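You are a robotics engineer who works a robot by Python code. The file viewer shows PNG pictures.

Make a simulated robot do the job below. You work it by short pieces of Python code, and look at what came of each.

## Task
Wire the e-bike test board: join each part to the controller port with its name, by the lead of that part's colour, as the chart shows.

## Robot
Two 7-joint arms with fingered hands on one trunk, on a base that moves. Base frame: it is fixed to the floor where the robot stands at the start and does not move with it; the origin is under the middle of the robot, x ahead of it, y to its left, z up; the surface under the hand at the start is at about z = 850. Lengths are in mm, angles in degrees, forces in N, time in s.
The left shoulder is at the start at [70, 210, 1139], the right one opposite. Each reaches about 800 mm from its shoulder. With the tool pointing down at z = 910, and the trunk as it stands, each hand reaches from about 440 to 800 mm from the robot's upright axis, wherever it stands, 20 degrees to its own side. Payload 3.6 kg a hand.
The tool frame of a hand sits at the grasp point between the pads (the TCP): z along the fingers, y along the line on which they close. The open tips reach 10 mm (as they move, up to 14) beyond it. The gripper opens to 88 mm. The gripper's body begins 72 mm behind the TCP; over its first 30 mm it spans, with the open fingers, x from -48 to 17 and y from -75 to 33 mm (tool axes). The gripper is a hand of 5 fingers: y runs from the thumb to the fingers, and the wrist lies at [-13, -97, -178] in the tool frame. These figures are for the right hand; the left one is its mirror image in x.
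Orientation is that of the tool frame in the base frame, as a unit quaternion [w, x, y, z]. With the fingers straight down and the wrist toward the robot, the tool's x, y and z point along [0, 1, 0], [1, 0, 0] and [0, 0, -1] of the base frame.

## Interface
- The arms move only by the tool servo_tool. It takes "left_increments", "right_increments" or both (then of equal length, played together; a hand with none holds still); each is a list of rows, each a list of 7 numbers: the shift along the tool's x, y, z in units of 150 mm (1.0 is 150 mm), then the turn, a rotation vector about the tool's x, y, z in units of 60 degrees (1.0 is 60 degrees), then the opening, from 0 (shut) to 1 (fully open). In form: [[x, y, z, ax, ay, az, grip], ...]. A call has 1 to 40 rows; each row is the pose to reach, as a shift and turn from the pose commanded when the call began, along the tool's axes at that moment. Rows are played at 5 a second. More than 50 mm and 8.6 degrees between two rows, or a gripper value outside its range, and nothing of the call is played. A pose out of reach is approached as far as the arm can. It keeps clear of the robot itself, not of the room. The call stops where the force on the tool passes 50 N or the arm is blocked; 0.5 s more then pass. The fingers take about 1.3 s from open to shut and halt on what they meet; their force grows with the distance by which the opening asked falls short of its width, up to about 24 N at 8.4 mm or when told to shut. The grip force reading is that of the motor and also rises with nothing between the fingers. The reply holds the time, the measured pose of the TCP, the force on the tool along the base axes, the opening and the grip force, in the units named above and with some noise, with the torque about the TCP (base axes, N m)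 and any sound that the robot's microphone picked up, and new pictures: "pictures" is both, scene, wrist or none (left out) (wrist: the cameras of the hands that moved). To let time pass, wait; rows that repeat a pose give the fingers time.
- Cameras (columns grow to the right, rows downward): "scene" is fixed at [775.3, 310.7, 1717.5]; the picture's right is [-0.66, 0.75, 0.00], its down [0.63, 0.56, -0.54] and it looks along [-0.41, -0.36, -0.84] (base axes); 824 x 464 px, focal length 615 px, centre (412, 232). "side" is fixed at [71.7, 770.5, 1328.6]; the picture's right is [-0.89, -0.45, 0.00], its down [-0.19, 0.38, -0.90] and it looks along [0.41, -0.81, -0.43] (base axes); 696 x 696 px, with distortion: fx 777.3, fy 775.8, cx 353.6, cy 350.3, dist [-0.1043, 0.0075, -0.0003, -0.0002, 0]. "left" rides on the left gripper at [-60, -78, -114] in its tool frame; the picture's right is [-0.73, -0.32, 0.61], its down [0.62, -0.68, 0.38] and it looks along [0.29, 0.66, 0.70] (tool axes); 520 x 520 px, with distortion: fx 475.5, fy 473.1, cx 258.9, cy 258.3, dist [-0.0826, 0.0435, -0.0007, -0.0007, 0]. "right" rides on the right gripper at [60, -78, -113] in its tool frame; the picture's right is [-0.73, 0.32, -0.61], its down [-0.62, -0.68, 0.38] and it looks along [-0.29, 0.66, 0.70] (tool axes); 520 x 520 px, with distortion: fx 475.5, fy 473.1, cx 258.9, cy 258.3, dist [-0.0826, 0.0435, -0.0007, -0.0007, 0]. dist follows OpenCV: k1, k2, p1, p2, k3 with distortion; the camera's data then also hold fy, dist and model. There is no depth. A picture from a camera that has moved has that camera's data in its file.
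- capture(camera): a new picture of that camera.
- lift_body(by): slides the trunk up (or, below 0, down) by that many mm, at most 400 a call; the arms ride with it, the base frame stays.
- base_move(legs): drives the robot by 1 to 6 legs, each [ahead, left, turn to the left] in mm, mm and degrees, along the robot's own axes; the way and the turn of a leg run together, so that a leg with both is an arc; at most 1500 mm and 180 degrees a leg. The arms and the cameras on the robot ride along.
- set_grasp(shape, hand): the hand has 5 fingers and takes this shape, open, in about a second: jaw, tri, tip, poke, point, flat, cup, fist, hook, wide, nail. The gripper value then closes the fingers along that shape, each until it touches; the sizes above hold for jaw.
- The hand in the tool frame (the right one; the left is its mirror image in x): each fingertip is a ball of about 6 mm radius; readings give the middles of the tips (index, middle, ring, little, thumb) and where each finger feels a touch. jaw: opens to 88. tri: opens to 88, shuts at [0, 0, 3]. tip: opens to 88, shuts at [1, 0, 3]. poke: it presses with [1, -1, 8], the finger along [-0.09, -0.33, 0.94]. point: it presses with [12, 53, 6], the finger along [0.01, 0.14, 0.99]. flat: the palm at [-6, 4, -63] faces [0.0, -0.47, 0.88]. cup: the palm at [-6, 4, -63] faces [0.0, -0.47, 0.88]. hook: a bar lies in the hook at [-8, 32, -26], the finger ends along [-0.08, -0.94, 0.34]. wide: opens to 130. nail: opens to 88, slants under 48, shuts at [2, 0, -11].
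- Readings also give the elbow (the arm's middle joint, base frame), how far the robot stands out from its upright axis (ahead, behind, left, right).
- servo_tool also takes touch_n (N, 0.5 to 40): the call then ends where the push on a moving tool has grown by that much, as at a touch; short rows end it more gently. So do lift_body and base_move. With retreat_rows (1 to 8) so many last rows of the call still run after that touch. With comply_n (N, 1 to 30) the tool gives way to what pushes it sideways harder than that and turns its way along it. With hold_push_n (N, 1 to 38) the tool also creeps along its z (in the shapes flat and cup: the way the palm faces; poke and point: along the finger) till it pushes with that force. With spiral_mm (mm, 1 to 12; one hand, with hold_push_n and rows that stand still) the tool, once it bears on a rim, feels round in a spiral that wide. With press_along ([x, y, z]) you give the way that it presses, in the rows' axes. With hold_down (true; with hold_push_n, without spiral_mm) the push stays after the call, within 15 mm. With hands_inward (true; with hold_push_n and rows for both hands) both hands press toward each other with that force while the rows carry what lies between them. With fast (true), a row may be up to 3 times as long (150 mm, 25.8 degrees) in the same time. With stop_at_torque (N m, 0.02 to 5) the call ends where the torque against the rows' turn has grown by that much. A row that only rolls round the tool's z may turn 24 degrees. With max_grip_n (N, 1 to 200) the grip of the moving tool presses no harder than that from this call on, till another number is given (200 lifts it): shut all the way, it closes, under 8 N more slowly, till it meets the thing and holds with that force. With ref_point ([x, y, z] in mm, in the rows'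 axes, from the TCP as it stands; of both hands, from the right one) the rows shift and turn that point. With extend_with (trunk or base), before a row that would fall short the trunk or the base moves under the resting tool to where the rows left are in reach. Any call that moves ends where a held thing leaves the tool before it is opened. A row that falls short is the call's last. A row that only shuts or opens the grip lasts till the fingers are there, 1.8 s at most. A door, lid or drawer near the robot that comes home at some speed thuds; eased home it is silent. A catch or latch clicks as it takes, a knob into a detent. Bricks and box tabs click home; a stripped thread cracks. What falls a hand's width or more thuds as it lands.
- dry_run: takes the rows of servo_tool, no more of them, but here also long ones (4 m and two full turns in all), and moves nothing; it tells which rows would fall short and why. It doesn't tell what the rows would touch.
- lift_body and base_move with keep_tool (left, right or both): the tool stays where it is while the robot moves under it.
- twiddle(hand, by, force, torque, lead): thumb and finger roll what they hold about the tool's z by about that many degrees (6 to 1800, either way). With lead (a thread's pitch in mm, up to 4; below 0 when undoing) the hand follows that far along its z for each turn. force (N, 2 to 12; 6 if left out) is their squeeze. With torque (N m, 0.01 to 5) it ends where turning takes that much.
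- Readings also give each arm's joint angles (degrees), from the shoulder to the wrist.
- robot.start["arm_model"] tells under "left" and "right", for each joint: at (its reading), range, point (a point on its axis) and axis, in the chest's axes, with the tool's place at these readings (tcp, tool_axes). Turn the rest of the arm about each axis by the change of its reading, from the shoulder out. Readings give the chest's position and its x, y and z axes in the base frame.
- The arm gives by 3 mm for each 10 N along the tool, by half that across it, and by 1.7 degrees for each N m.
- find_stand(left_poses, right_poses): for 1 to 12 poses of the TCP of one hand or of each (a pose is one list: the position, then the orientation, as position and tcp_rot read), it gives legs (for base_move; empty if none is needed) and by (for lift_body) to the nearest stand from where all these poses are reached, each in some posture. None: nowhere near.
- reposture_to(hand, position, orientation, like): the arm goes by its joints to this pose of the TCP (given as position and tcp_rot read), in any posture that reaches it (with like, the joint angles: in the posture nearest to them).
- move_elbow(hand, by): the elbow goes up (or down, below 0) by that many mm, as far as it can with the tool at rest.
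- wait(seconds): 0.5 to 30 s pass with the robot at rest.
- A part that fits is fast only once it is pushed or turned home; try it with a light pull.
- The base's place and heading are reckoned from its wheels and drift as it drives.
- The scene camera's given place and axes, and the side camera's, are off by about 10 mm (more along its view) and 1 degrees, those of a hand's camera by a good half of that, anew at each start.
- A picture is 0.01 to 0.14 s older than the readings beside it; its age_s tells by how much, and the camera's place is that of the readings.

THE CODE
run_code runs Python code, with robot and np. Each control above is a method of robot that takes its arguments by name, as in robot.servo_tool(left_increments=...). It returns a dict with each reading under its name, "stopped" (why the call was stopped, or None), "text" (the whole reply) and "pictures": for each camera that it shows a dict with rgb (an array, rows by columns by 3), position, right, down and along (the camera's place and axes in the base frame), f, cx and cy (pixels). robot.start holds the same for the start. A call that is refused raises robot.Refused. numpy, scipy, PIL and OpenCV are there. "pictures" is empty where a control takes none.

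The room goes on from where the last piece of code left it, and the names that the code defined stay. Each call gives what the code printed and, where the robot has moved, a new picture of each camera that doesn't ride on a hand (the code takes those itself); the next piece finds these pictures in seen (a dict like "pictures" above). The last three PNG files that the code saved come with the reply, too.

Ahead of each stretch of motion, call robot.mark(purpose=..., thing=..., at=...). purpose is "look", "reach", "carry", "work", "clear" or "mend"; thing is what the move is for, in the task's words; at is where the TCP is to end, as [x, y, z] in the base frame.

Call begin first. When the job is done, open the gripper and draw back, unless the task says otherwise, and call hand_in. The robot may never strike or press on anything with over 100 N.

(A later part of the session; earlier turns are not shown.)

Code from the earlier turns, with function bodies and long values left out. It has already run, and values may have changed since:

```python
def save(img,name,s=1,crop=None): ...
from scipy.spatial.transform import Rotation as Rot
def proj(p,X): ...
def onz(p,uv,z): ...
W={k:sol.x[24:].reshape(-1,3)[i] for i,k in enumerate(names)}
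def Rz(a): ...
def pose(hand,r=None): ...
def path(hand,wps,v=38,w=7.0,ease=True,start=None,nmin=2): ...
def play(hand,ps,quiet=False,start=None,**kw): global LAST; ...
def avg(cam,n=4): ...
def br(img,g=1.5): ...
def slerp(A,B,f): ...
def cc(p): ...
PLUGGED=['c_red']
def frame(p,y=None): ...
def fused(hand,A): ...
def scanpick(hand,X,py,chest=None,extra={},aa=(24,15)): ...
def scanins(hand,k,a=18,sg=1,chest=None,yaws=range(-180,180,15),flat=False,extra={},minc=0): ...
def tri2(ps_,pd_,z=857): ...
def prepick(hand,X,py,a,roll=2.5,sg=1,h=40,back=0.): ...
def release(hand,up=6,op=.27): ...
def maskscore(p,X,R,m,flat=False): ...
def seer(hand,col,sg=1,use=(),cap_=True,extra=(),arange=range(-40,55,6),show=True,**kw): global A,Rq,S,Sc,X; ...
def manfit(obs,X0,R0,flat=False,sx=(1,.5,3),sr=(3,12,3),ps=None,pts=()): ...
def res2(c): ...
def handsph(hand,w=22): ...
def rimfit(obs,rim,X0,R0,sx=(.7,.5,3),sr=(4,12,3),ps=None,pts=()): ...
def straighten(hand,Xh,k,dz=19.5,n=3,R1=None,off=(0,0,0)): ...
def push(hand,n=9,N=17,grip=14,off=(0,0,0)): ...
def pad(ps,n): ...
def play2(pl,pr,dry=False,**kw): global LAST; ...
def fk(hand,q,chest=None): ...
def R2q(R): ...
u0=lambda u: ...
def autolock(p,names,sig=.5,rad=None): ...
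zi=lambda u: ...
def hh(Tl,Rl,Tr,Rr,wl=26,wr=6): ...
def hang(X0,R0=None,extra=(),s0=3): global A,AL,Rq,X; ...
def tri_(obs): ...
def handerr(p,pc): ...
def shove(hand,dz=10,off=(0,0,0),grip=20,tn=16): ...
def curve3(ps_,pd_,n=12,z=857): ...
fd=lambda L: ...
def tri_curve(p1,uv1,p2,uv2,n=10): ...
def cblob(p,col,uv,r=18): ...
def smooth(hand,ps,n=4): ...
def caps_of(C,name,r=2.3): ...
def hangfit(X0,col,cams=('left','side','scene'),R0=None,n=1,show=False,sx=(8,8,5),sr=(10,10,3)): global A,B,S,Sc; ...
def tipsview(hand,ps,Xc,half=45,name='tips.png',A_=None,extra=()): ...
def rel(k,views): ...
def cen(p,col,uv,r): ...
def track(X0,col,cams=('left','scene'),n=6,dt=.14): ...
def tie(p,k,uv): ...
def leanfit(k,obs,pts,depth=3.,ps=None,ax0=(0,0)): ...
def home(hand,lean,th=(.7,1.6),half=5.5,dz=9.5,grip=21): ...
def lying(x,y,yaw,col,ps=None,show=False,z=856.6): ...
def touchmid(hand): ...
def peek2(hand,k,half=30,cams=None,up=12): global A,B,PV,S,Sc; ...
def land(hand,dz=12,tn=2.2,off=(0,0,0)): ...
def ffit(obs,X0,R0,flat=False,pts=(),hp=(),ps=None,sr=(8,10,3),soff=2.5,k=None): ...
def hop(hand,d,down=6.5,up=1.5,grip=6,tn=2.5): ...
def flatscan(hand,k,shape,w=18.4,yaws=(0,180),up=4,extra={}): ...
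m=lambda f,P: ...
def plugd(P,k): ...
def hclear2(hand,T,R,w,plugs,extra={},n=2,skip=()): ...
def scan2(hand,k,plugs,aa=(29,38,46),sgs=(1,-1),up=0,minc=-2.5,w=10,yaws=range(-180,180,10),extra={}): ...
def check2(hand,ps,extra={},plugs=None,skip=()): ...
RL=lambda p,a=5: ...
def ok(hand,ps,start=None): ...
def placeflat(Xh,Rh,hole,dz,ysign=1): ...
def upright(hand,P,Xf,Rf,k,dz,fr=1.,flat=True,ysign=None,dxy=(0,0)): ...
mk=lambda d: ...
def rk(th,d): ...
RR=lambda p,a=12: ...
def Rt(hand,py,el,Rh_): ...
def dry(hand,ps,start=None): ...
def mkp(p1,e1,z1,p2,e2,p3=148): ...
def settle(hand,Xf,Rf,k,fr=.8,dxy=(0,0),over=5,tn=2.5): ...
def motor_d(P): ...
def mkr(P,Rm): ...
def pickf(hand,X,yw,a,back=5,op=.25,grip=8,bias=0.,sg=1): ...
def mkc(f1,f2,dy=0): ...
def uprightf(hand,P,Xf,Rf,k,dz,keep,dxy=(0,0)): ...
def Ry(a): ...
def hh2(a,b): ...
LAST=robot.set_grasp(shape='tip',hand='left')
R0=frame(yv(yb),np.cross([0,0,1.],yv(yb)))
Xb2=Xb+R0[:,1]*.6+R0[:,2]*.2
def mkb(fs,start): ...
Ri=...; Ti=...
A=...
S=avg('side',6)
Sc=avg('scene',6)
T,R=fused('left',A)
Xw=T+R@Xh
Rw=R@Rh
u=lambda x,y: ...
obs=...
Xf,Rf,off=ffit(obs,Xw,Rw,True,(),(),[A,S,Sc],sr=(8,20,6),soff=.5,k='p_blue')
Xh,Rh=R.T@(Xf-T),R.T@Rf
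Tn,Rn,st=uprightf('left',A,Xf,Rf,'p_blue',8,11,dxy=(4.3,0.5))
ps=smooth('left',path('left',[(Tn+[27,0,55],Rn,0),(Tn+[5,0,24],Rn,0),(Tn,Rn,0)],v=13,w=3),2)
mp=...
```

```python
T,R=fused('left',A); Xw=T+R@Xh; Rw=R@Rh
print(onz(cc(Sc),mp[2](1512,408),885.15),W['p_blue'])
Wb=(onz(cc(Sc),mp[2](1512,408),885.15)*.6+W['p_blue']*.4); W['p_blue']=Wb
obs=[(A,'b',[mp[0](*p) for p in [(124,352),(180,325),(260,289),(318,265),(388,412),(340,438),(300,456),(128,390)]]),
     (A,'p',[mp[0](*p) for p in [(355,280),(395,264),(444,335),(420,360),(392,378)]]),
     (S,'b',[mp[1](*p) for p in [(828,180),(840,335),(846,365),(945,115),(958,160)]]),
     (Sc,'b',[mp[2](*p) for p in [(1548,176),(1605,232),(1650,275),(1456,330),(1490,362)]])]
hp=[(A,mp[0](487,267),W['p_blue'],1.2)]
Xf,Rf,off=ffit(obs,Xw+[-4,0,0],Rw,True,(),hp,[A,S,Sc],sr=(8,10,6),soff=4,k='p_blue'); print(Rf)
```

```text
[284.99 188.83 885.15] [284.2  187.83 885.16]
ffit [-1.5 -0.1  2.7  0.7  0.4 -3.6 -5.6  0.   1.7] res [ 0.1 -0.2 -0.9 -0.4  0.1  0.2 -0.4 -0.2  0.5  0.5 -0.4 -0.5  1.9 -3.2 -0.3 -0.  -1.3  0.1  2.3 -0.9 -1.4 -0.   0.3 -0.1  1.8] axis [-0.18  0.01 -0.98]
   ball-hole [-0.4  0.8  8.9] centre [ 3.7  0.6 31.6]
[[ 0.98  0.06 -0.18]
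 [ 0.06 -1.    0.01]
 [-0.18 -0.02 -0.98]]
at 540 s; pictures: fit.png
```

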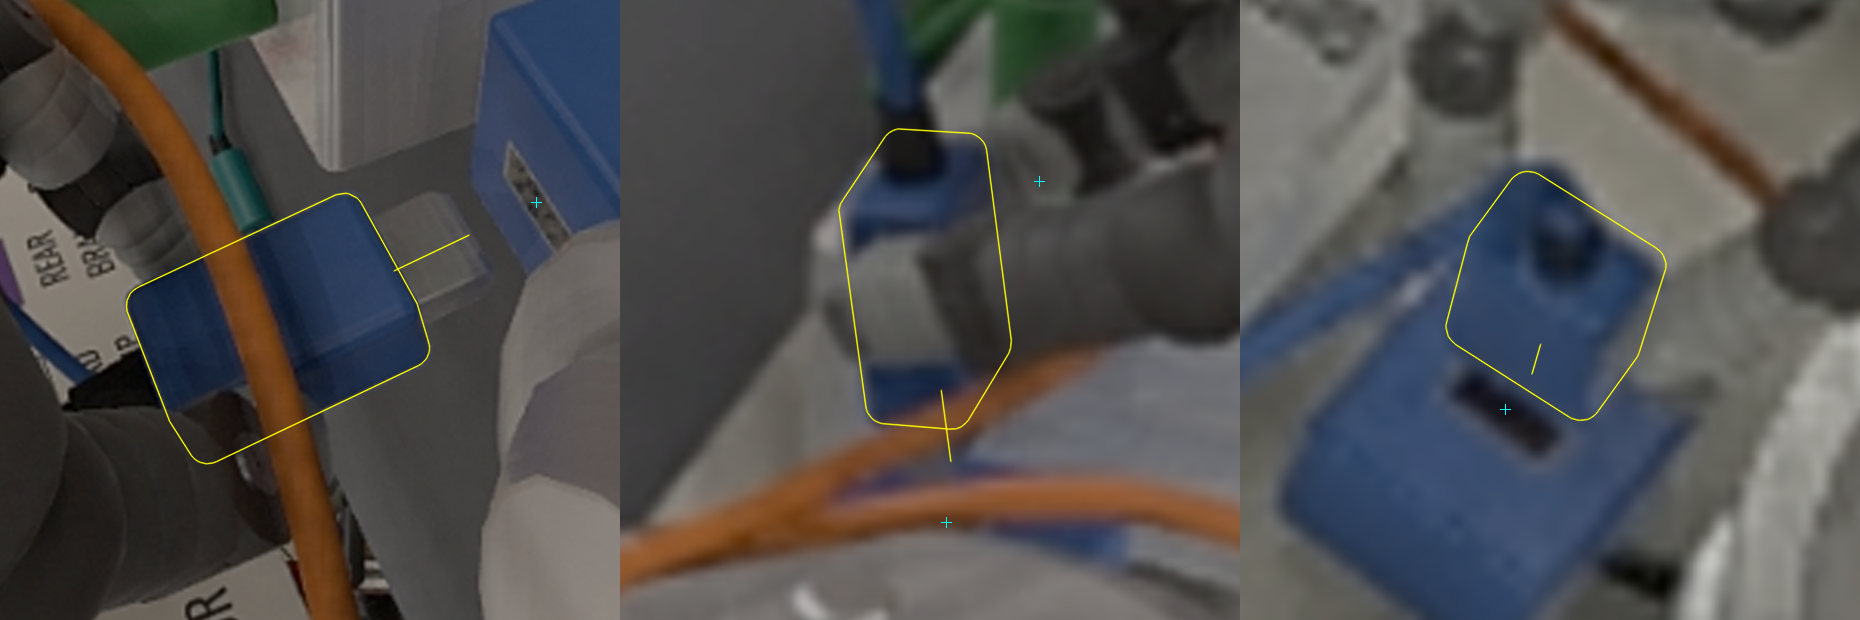

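```python
Rf2=Rf@Rot.from_rotvec([0,0,np.radians(1.6)]).as_matrix(); print(Rf2)
Tn,Rn,st=uprightf('left',A,Xf,Rf2,'p_blue',0,10)
Xh,Rh=st[1].T@(Xf-off-st[0]),st[1].T@Rf2; OFF=off
ps=[(st[0]+(Tn+[0,0,4]-st[0])*.6,slerp(st[1],Rn,.6),0),(Tn+[0,0,3.5],Rn,0),(Tn+[0,0,1.5],Rn,0),(Tn+[0,0,-1],Rn,0),(Tn+[0,0,-3.5],Rn,0)]
play('left',ps,start=st,touch_n=2.5,max_grip_n=10); print('from level',(pose('left')[0]-Tn).round(1),LAST['left_fingertips'])
mp=peek2('left','p_blue',half=30,up=14)
```

```text
[[ 0.98  0.03 -0.18]
 [ 0.04 -1.    0.01]
 [-0.18 -0.02 -0.98]]
t 542.3 left pos [286.8, 188.2, 912.6] F [0.3, -0.4, 0.9] M [-0.01, 0.03, 0.03] w 15.7 gf 6.5 q [38.3, 63.1, -122.0, 114.1, 99.5, 44.9, -122.0] chest 1385.6 stopped stopped in row 5 (left hand): the force on the tool changed by as much as was asked; the commanded pose now lies on the row's line, as far along as the tool got
   > left_touch: [[0.3, 10.5, 3.3], -, -, -, [-0.5, -7.8, 2.1]]
   > left joints allow a turn about the tool's z of: [30.0, -260.0]
   > stopped in row 5 (left hand): the force on the tool changed by as much as was asked; the commanded pose now lies on the row's line, as far along as the tool got
from level [ 0.   0.3 -2.4] [[0.4, 13.1, 3.0], [6.4, -1.7, -48.3], [20.5, -4.0, -54.8], [31.8, -4.5, -59.2], [-0.3, -12.3, 1.9]]
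left c_green [159.   7.] left p_blue [445. 260.] side c_green [1031.   36.] side p_blue [923. 431.] scene p_blue [1517.  381.]
at 543 s; pictures: scene, side, peek.png
```

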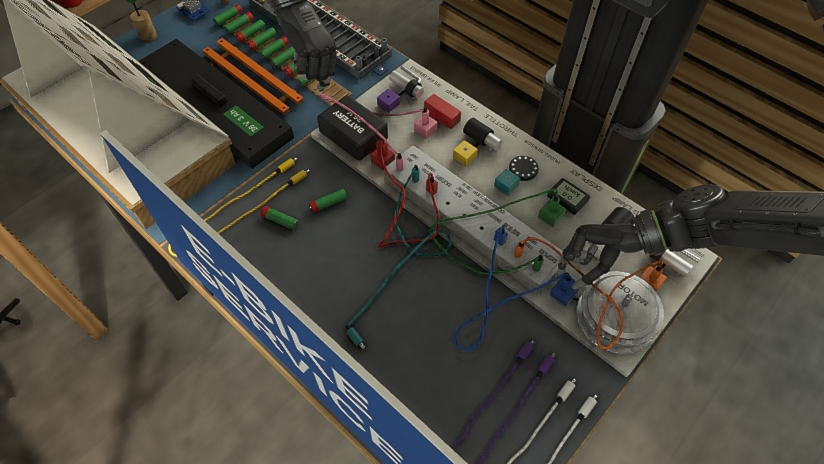

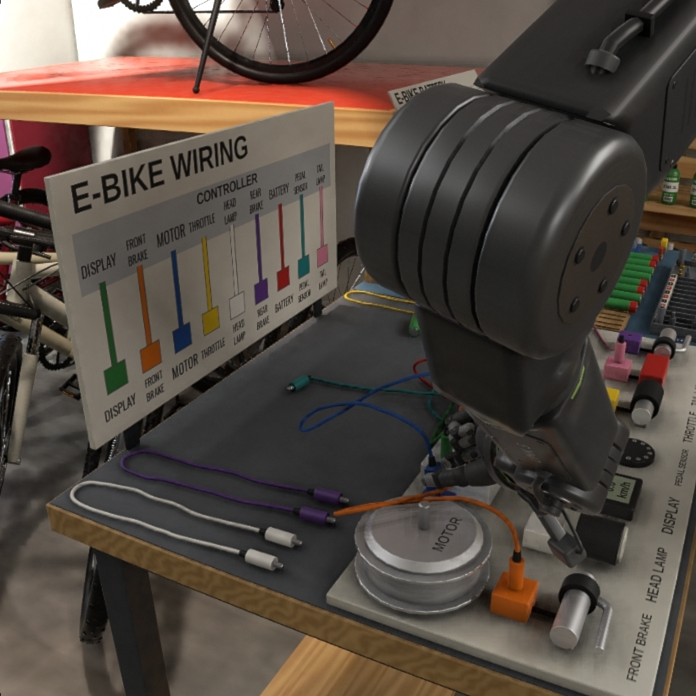

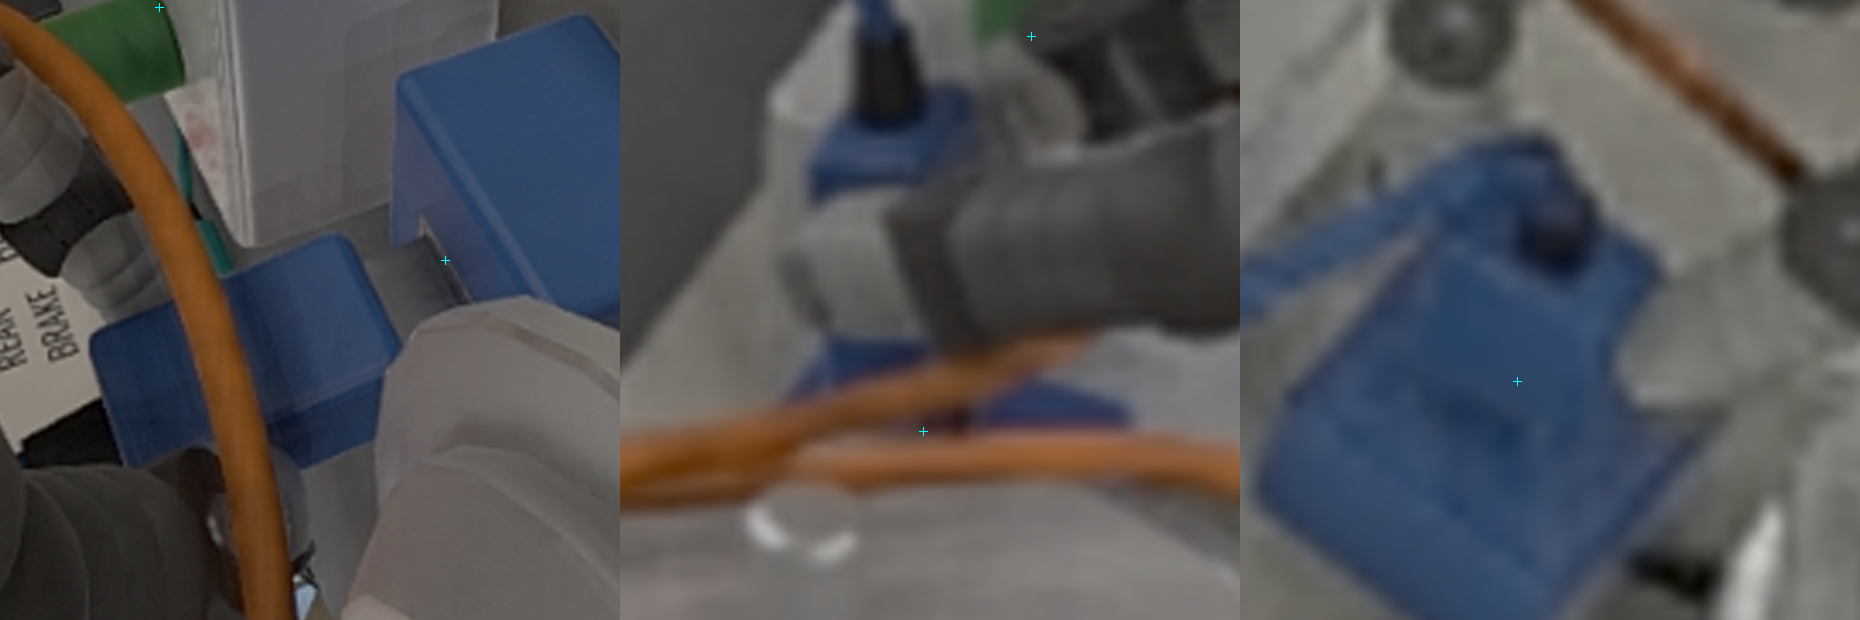

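```python
T,R=fused('left',A); T1=T+[-4.4,0,-.2]
robot.mark(purpose='work',thing='press blue plug into the MOTOR socket',at=[float(v) for v in T1+[0,0,-8]])
play('left',[(T+(T1-T)*.5,R,0),(T1,R,0),(T1+[0,.3,-2.5],R,0),(T1+[0,.6,-5.5],R,0)],start=(T,R),max_grip_n=12,touch_n=7); print(LAST['left_fingertips'])
mp=peek2('left','p_blue',half=30,up=14)
```

```text
t 544.1 left pos [281.0, 186.7, 909.9] F [0.3, -1.2, 5.3] M [-0.05, -0.03, 0.01] w 14.1 gf 12.3 q [37.5, 62.5, -122.0, 113.3, 98.8, 45.6, -121.5] chest 1386.4 stopped None
   > left_touch: [[-1.2, 11.0, 2.4], -, -, -, [2.9, -7.0, 1.6]]
   > left joints allow a turn about the tool's z of: [30.0, -260.0]
[[-1.2, 14.6, 3.2], [6.4, -1.7, -48.3], [21.4, -4.0, -54.4], [31.8, -4.5, -59.2], [1.8, -10.9, 1.9]]
left p_blue [447. 260.] side c_green [1031.   36.] side p_blue [923. 431.] scene p_blue [1517.  381.]
at 544 s; pictures: scene, side, peek.png
```

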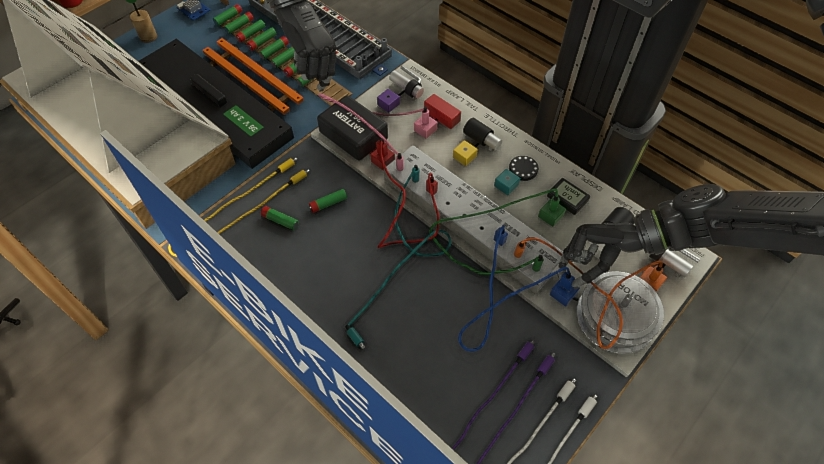

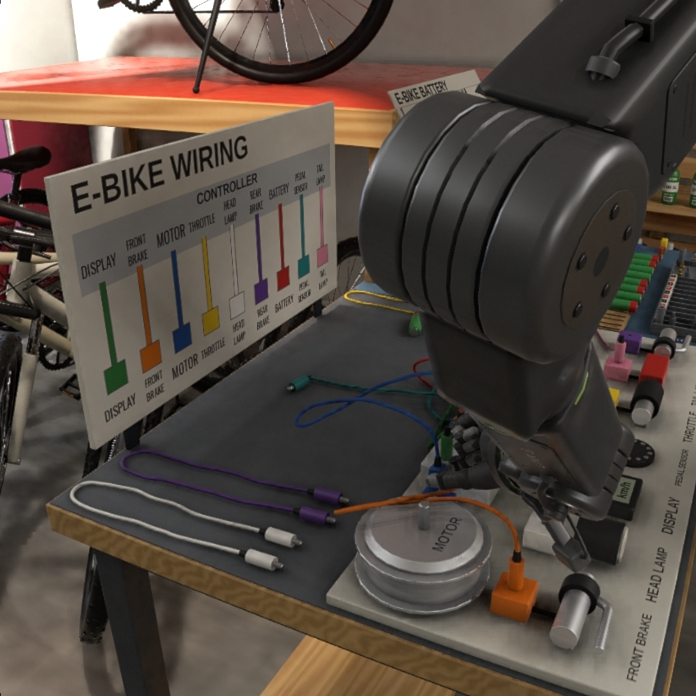

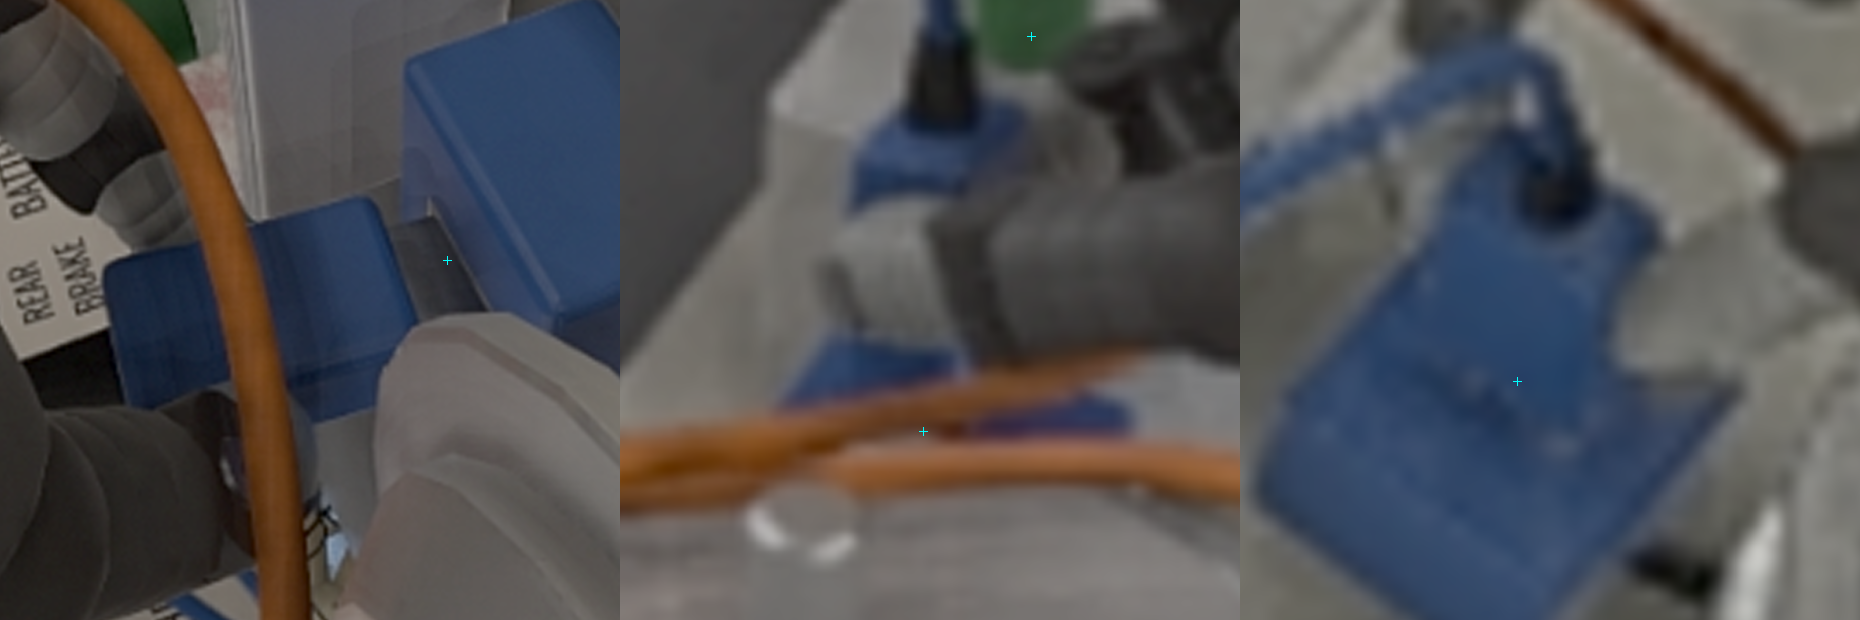

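```python
X0=W['p_blue']+[0,-1,20.5]; R0=frame(np.array([0,0,-1.]),np.array([0,-1.,0]))
obs=[(A,'b',[mp[0](*p) for p in [(106,268),(150,251),(260,224),(360,197),(320,424),(360,411),(108,320)]]),
     (A,'p',[mp[0](*p) for p in [(395,226),(420,219)]]),
     (S,'b',[mp[1](*p) for p in [(853,160),(850,205),(1028,115),(1010,100),(1030,160)]]),
     (Sc,'b',[mp[2](*p) for p in [(1455,175),(1430,240),(1660,228),(1620,195),(1495,135),(1560,425)]])]
hp=[(A,mp[0](459,262),W['p_blue'],2.5)]
Xf,Rf,off=ffit(obs,X0,R0,True,(),hp,[A,S,Sc],sr=(8,10,4),soff=4,k='p_blue'); print(Rf)
```

```text
ffit [ 1.5 -1.5 -1.9  2.3  3.5  1.8 -4.4  0.6  1. ] res [ 0.6  0.2 -1.4 -0.7  0.1 -0.2 -0.4  0.2  0.2  0.1 -0.8 -0.2  0.3  0.8 -0.5 -0.8 -1.3 -1.3 -0.5 -0.8 -0.8  1.6] axis [ 0.06  0.04 -1.  ]
   ball-hole [ 2.9 -1.6 -4.4] centre [ 1.5 -2.5 18.6]
[[ 1.   -0.03  0.06]
 [-0.03 -1.    0.04]
 [ 0.06 -0.04 -1.  ]]
at 544 s; pictures: fit.png
```

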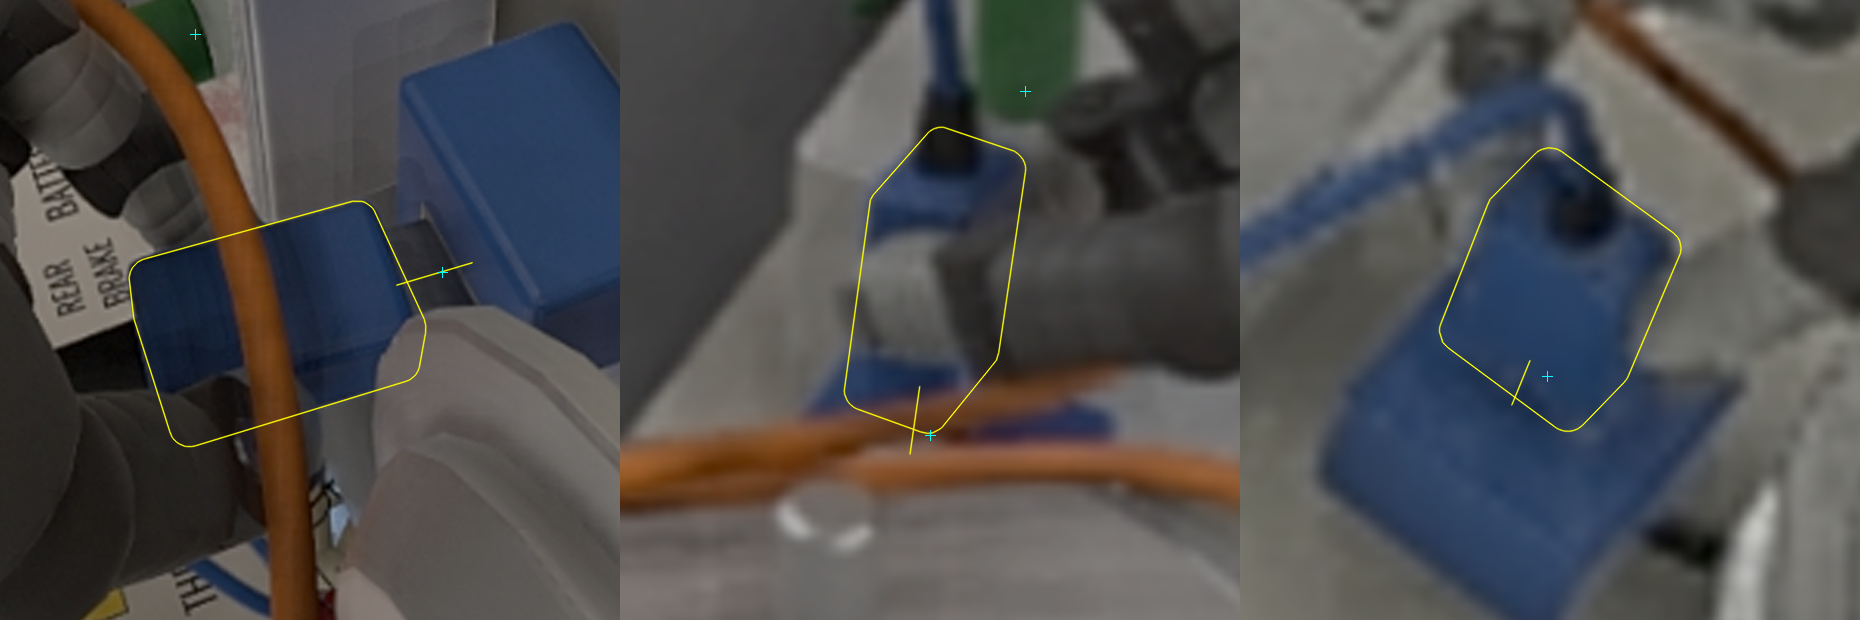

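```python
pts=[(S,proj(cc(S),W['p_blue']),20.2,.3),(Sc,proj(cc(Sc),W['p_blue']),20.2,.3)]
Xf,Rf,off=ffit(obs,X0,R0,True,pts,hp,[A,S,Sc],sr=(8,10,4),soff=4,k='p_blue'); print(Rf)
```

```text
ffit [ 0.6 -0.9 -0.7  5.1 -1.6  0.6 -5.6  1.4  1.8] res [-0.   0.7 -1.3 -0.5  0.1 -0.4 -0.1  0.2  0.  -0.2 -0.1 -0.4 -2.   0.8 -0.4  0.5 -1.8 -2.6 -0.8 -0.7 -0.1  0.7 -0.4  0.3 -0.4  1.3] axis [-0.03  0.09 -1.  ]
   ball-hole [-0.   0.2 -3.2] centre [ 0.6 -1.9 19.8]
[[ 1.   -0.01 -0.03]
 [-0.01 -1.    0.09]
 [-0.03 -0.09 -1.  ]]
at 544 s; pictures: fit.png
```

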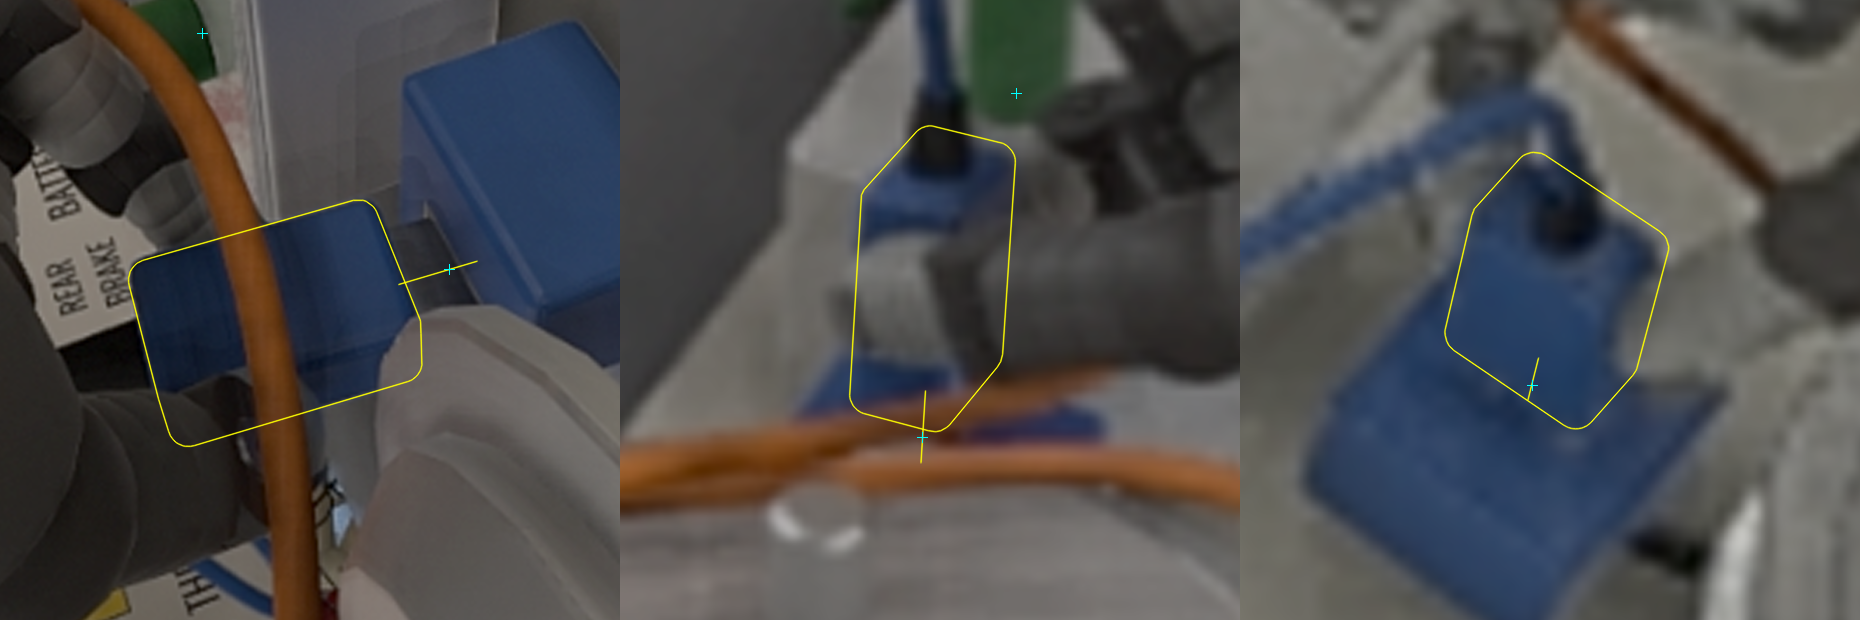

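```python
T,R=pose('left')
r=play('left',[(T+[0,1.4,.6],R,0),(T+[0,2.4,.3],R,0),(T+[0,2.9,-2],R,0),(T+[0,3.6,-6.5],R,0),(T+[0,4.1,-11.5],R,0)],max_grip_n=21,touch_n=18); print(LAST['left_fingertips'])
mp=peek2('left','p_blue',half=30,up=14)
```

```text
t 545.8 left pos [281.0, 188.4, 901.7] F [-0.4, -6.0, 16.2] M [-0.16, -0.08, 0.03] w 12.9 gf 21.2 q [36.5, 61.6, -121.9, 111.0, 96.7, 46.3, -119.1] chest 1386.7 stopped None
   > left_touch: [[0.8, 13.5, 2.9], -, -, -, [7.0, -3.4, 0.3]]
   > left joints allow a turn about the tool's z of: [40.0, -260.0]
[[0.2, 15.0, 4.5], [6.4, -1.7, -48.3], [21.4, -4.0, -54.4], [31.8, -4.5, -59.2], [6.9, -7.0, -0.3]]
left p_blue [448. 260.] side c_green [1031.   36.] side p_blue [923. 431.] scene p_blue [1517.  381.]
at 546 s; pictures: scene, side, peek.png
```

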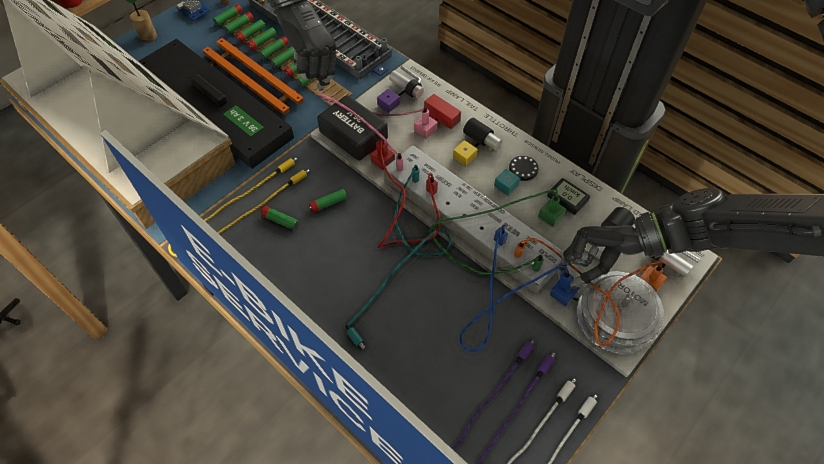

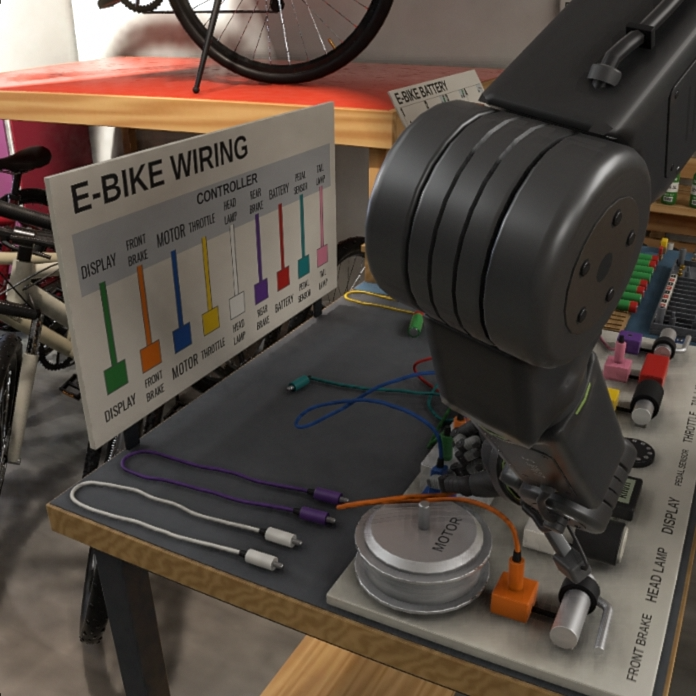

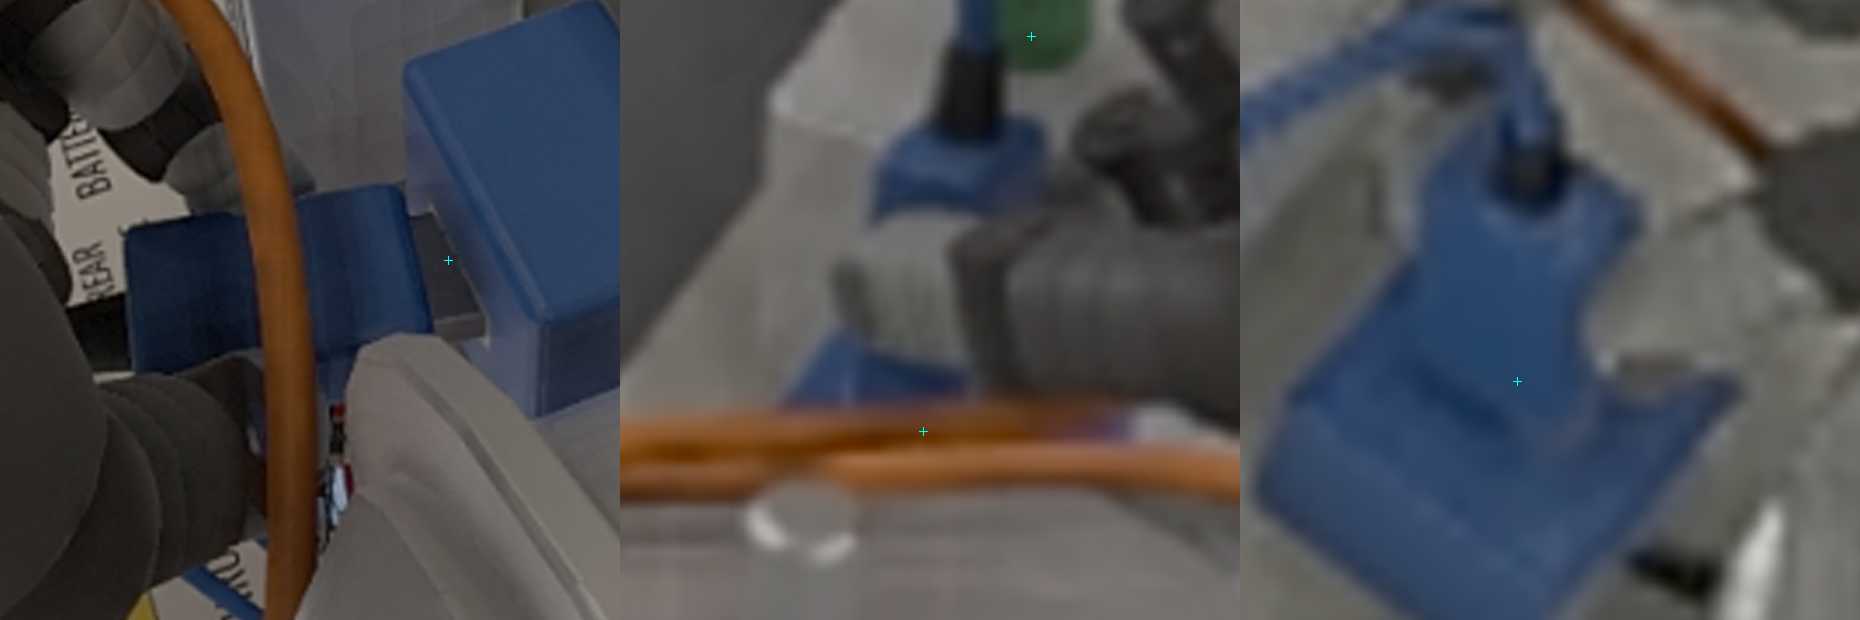

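```python
T,R=pose('left')
r=play('left',[(T+[0,1.7,0],R,0),(T+[0,3.4,0],R,0),(T+[0,5,0],R,0)],max_grip_n=22,touch_n=8); print(LAST['left_fingertips'])
mp=peek2('left','p_blue',half=30,up=14)
```

```text
t 546.8 left pos [280.2, 190.3, 900.3] F [-0.8, -10.2, 15.3] M [-0.19, -0.04, -0.05] w 11.5 gf 22.2 q [36.6, 62.0, -122.0, 110.6, 95.5, 46.1, -117.7] chest 1386.1 stopped None
   > left_touch: [[1.4, 14.6, 4.1], -, -, -, [7.1, -2.4, 0.4]]
   > left joints allow a turn about the tool's z of: [40.0, -250.0]
[[-0.2, 17.1, 3.5], [6.4, -1.7, -48.3], [21.2, -3.3, -54.7], [31.8, -4.5, -59.2], [6.6, -5.6, 0.2]]
left p_blue [448. 261.] side c_green [1031.   36.] side p_blue [923. 431.] scene p_blue [1517.  381.]
at 547 s; pictures: scene, side, peek.png
```

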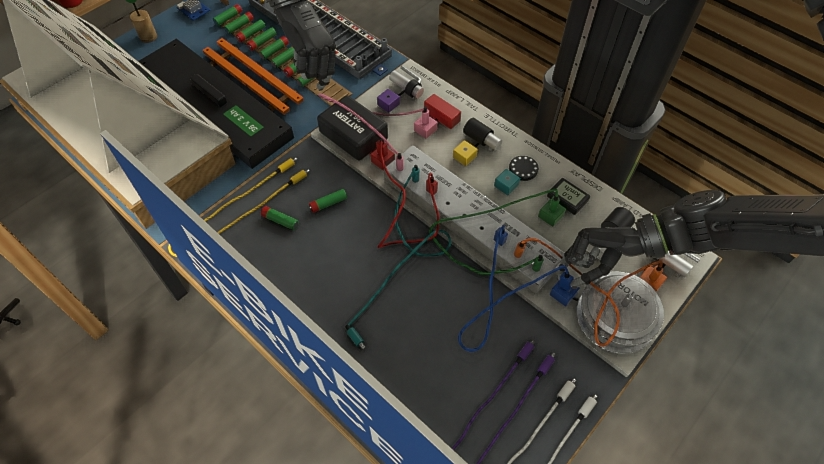

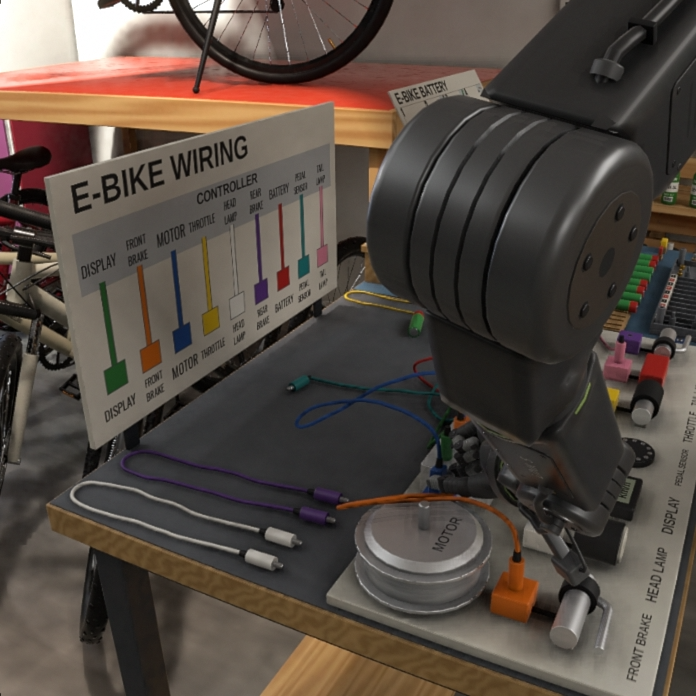

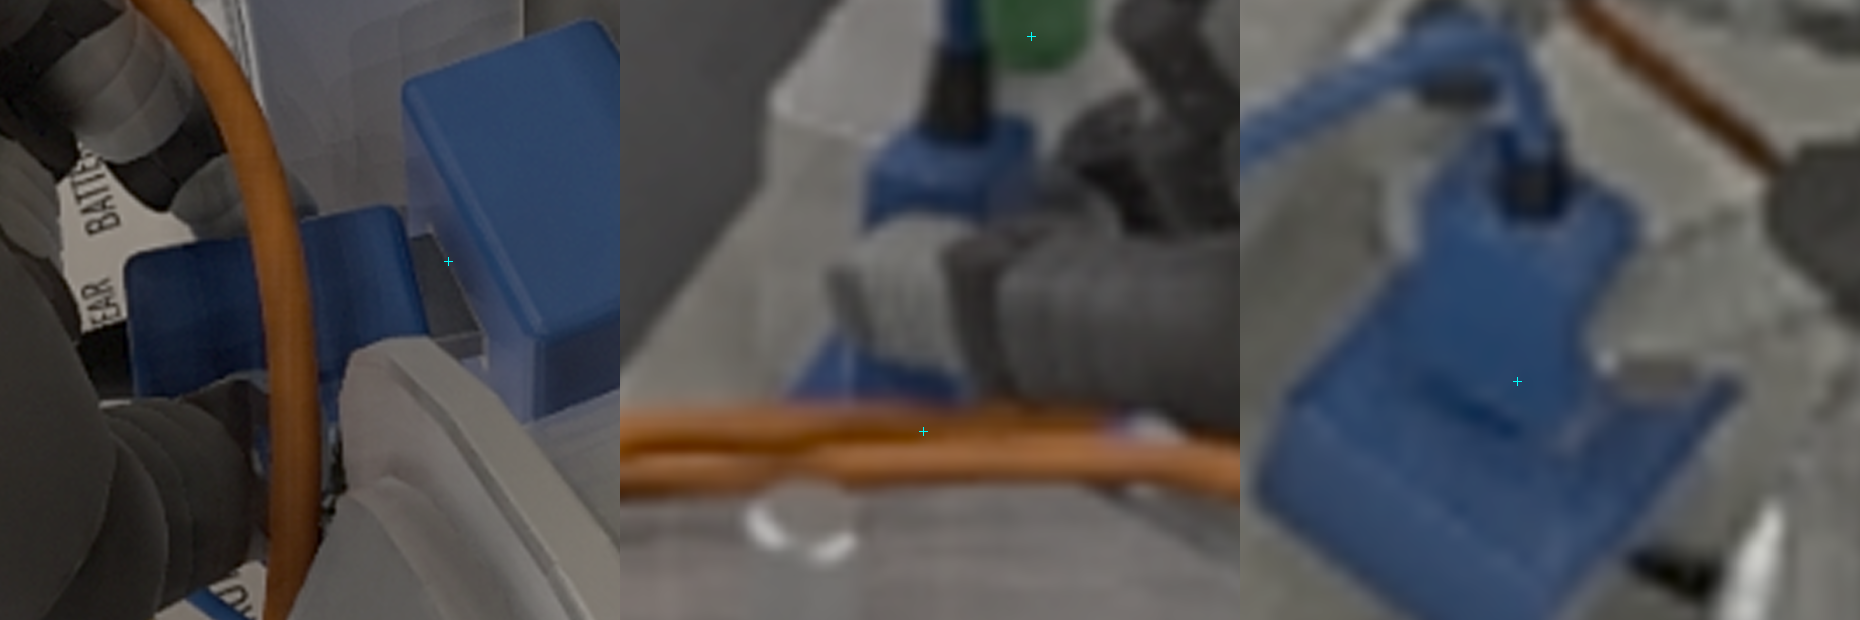

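```python
T,R=pose('left')
robot.mark(purpose='mend',thing='blue plug in the MOTOR socket',at=[282,188,912])
r=play('left',[(T+[0,-3.5,2.5],R,0),(T+[0,-7,5.5],R,0),(T+[0,-8.7,7.5],R,.17),(T+[0,-9.5,8.5],R,.24),(T+[0,-9.7,12],R,.24),(T+[0,-9.7,16.5],R,.24)],max_grip_n=12); print(LAST['left_fingertips'])
mp=peek2('left','p_blue',half=30,up=14)
```

```text
t 548.6 left pos [282.7, 186.6, 912.3] F [0.4, -1.6, 0.7] M [0.01, -0.01, 0.03] w 23.4 gf 12.0 q [37.1, 63.3, -121.2, 114.4, 99.3, 44.9, -122.5] chest 1386.0 stopped None
   > left_touch: [[0.2, 10.8, 3.1], -, -, -, -]
   > left joints allow a turn about the tool's z of: [30.0, -260.0]
[[-0.1, 16.2, 3.6], [7.5, -2.7, -39.7], [20.3, -6.3, -47.3], [31.1, -7.4, -51.9], [-1.7, -15.0, 1.6]]
left p_blue [446. 260.] side c_green [1031.   36.] side p_blue [923. 431.] scene p_blue [1517.  381.]
at 549 s; pictures: scene, side, peek.png
```

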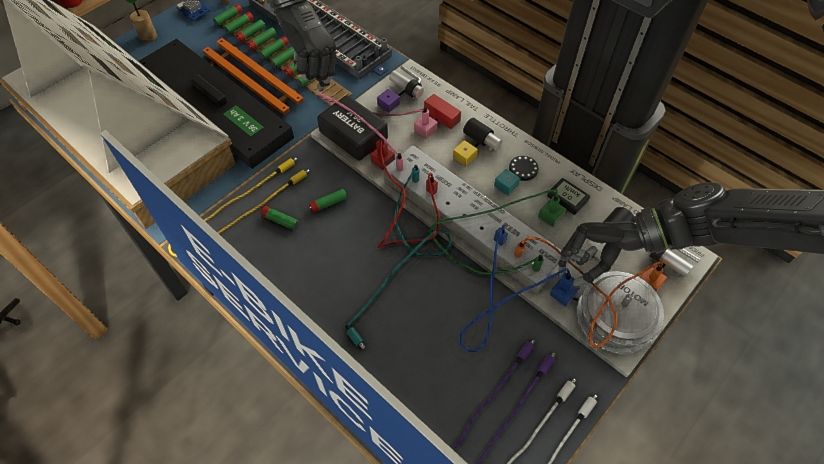

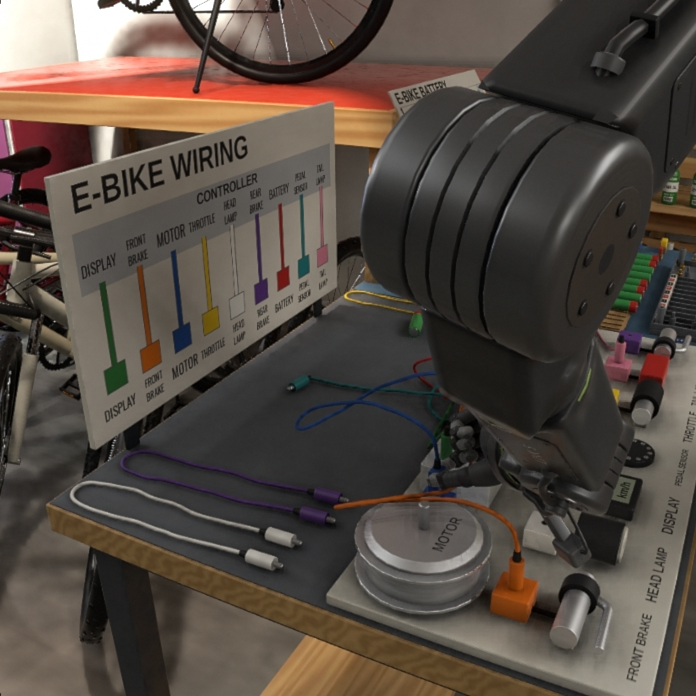

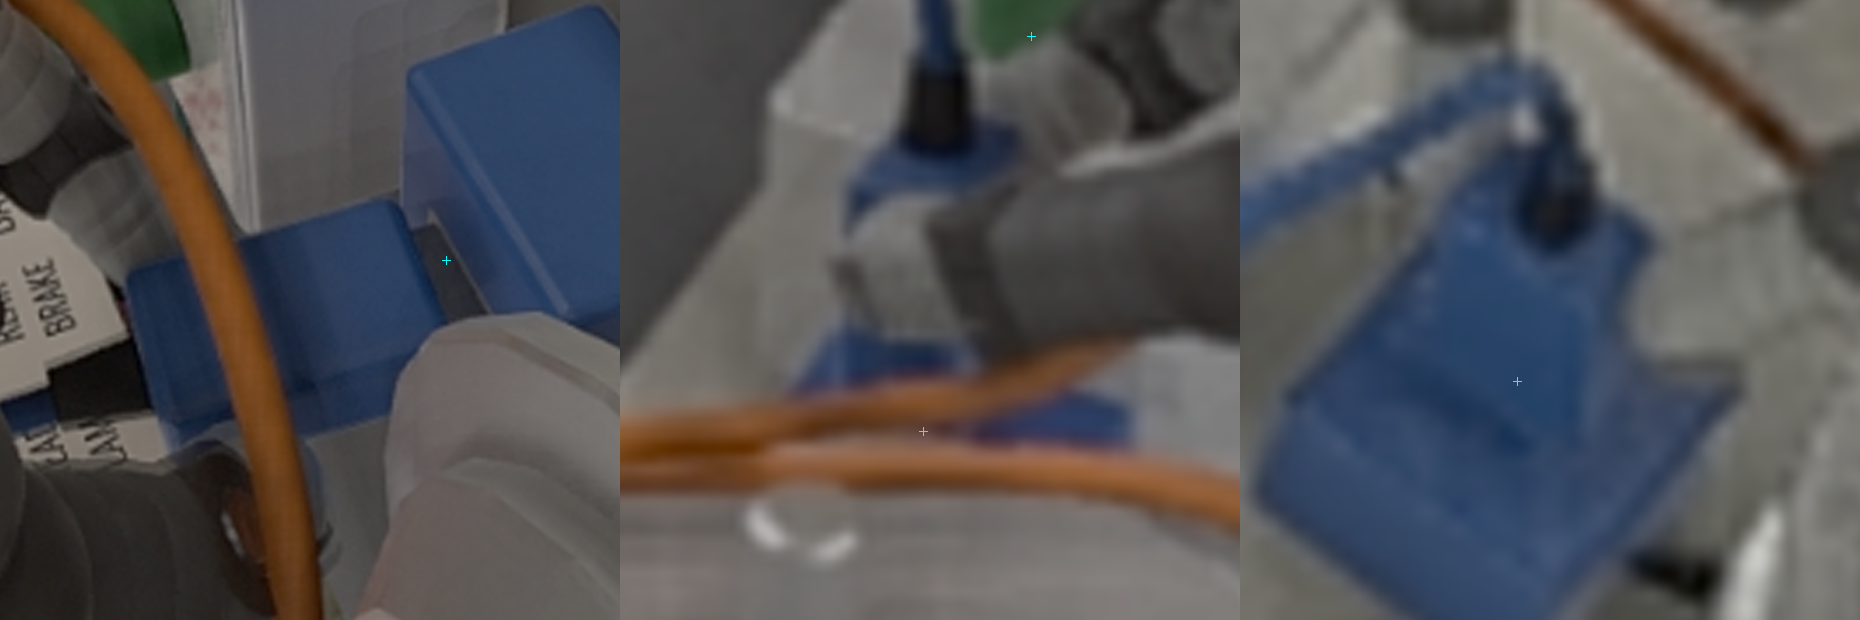

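```python
X0=W['p_blue']+[0,-1,19]; R0=frame(np.array([0,0,-1.]),np.array([0,-1.,0]))
obs=[(A,'b',[mp[0](*p) for p in [(133,272),(180,255),(260,233),(385,200),(310,437),(375,421),(145,370),(165,440)]]),
     (A,'p',[mp[0](*p) for p in [(418,230),(432,225)]]),
     (S,'b',[mp[1](*p) for p in [(846,185),(843,225),(1015,135),(995,122)]]),
     (Sc,'b',[mp[2](*p) for p in [(1458,190),(1435,250),(1652,238),(1620,205),(1500,145),(1555,435)]])]
hp=[(A,mp[0](458,266),W['p_blue'],2.5)]
pts=[(S,proj(cc(S),W['p_blue']),19.,.3),(Sc,proj(cc(Sc),W['p_blue']),19.,.3)]
Xf,Rf,off=ffit(obs,X0,R0,True,pts,hp,[A,S,Sc],sr=(8,10,4),soff=4,k='p_blue'); print(Rf)
T,R=fused('left',A); tp=T+off+np.array(LAST['left_fingertips'])[[0,4]]@R.T; print('tips in plug frame',(tp-Xf)@Rf, tp-W['p_blue'])
```

```text
ffit [ 1.3 -0.5 -0.3  5.4 -3.4 -4.  -4.9  0.5  3. ] res [ 0.   0.9 -0.3 -0.1 -0.7  1.4 -0.3  0.1 -0.3 -0.  -0.6 -0.1  0.7 -4.1 -1.  -0.6 -2.  -1.9 -2.   0.3 -0.6  0.8  0.2  0.6  1.2  0.9] axis [-0.06  0.09 -0.99]
   ball-hole [-0.1  0.6 -4.2] centre [ 1.3 -1.5 18.7]
[[ 1.    0.07 -0.06]
 [ 0.07 -0.99  0.09]
 [-0.06 -0.1  -0.99]]
tips in plug frame [[ -6.47  14.01 -10.74]
 [ -6.66 -17.17  -8.04]] [[ -3.56 -16.92  28.39]
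 [ -6.01  14.29  28.71]]
at 549 s; pictures: fit.png
```

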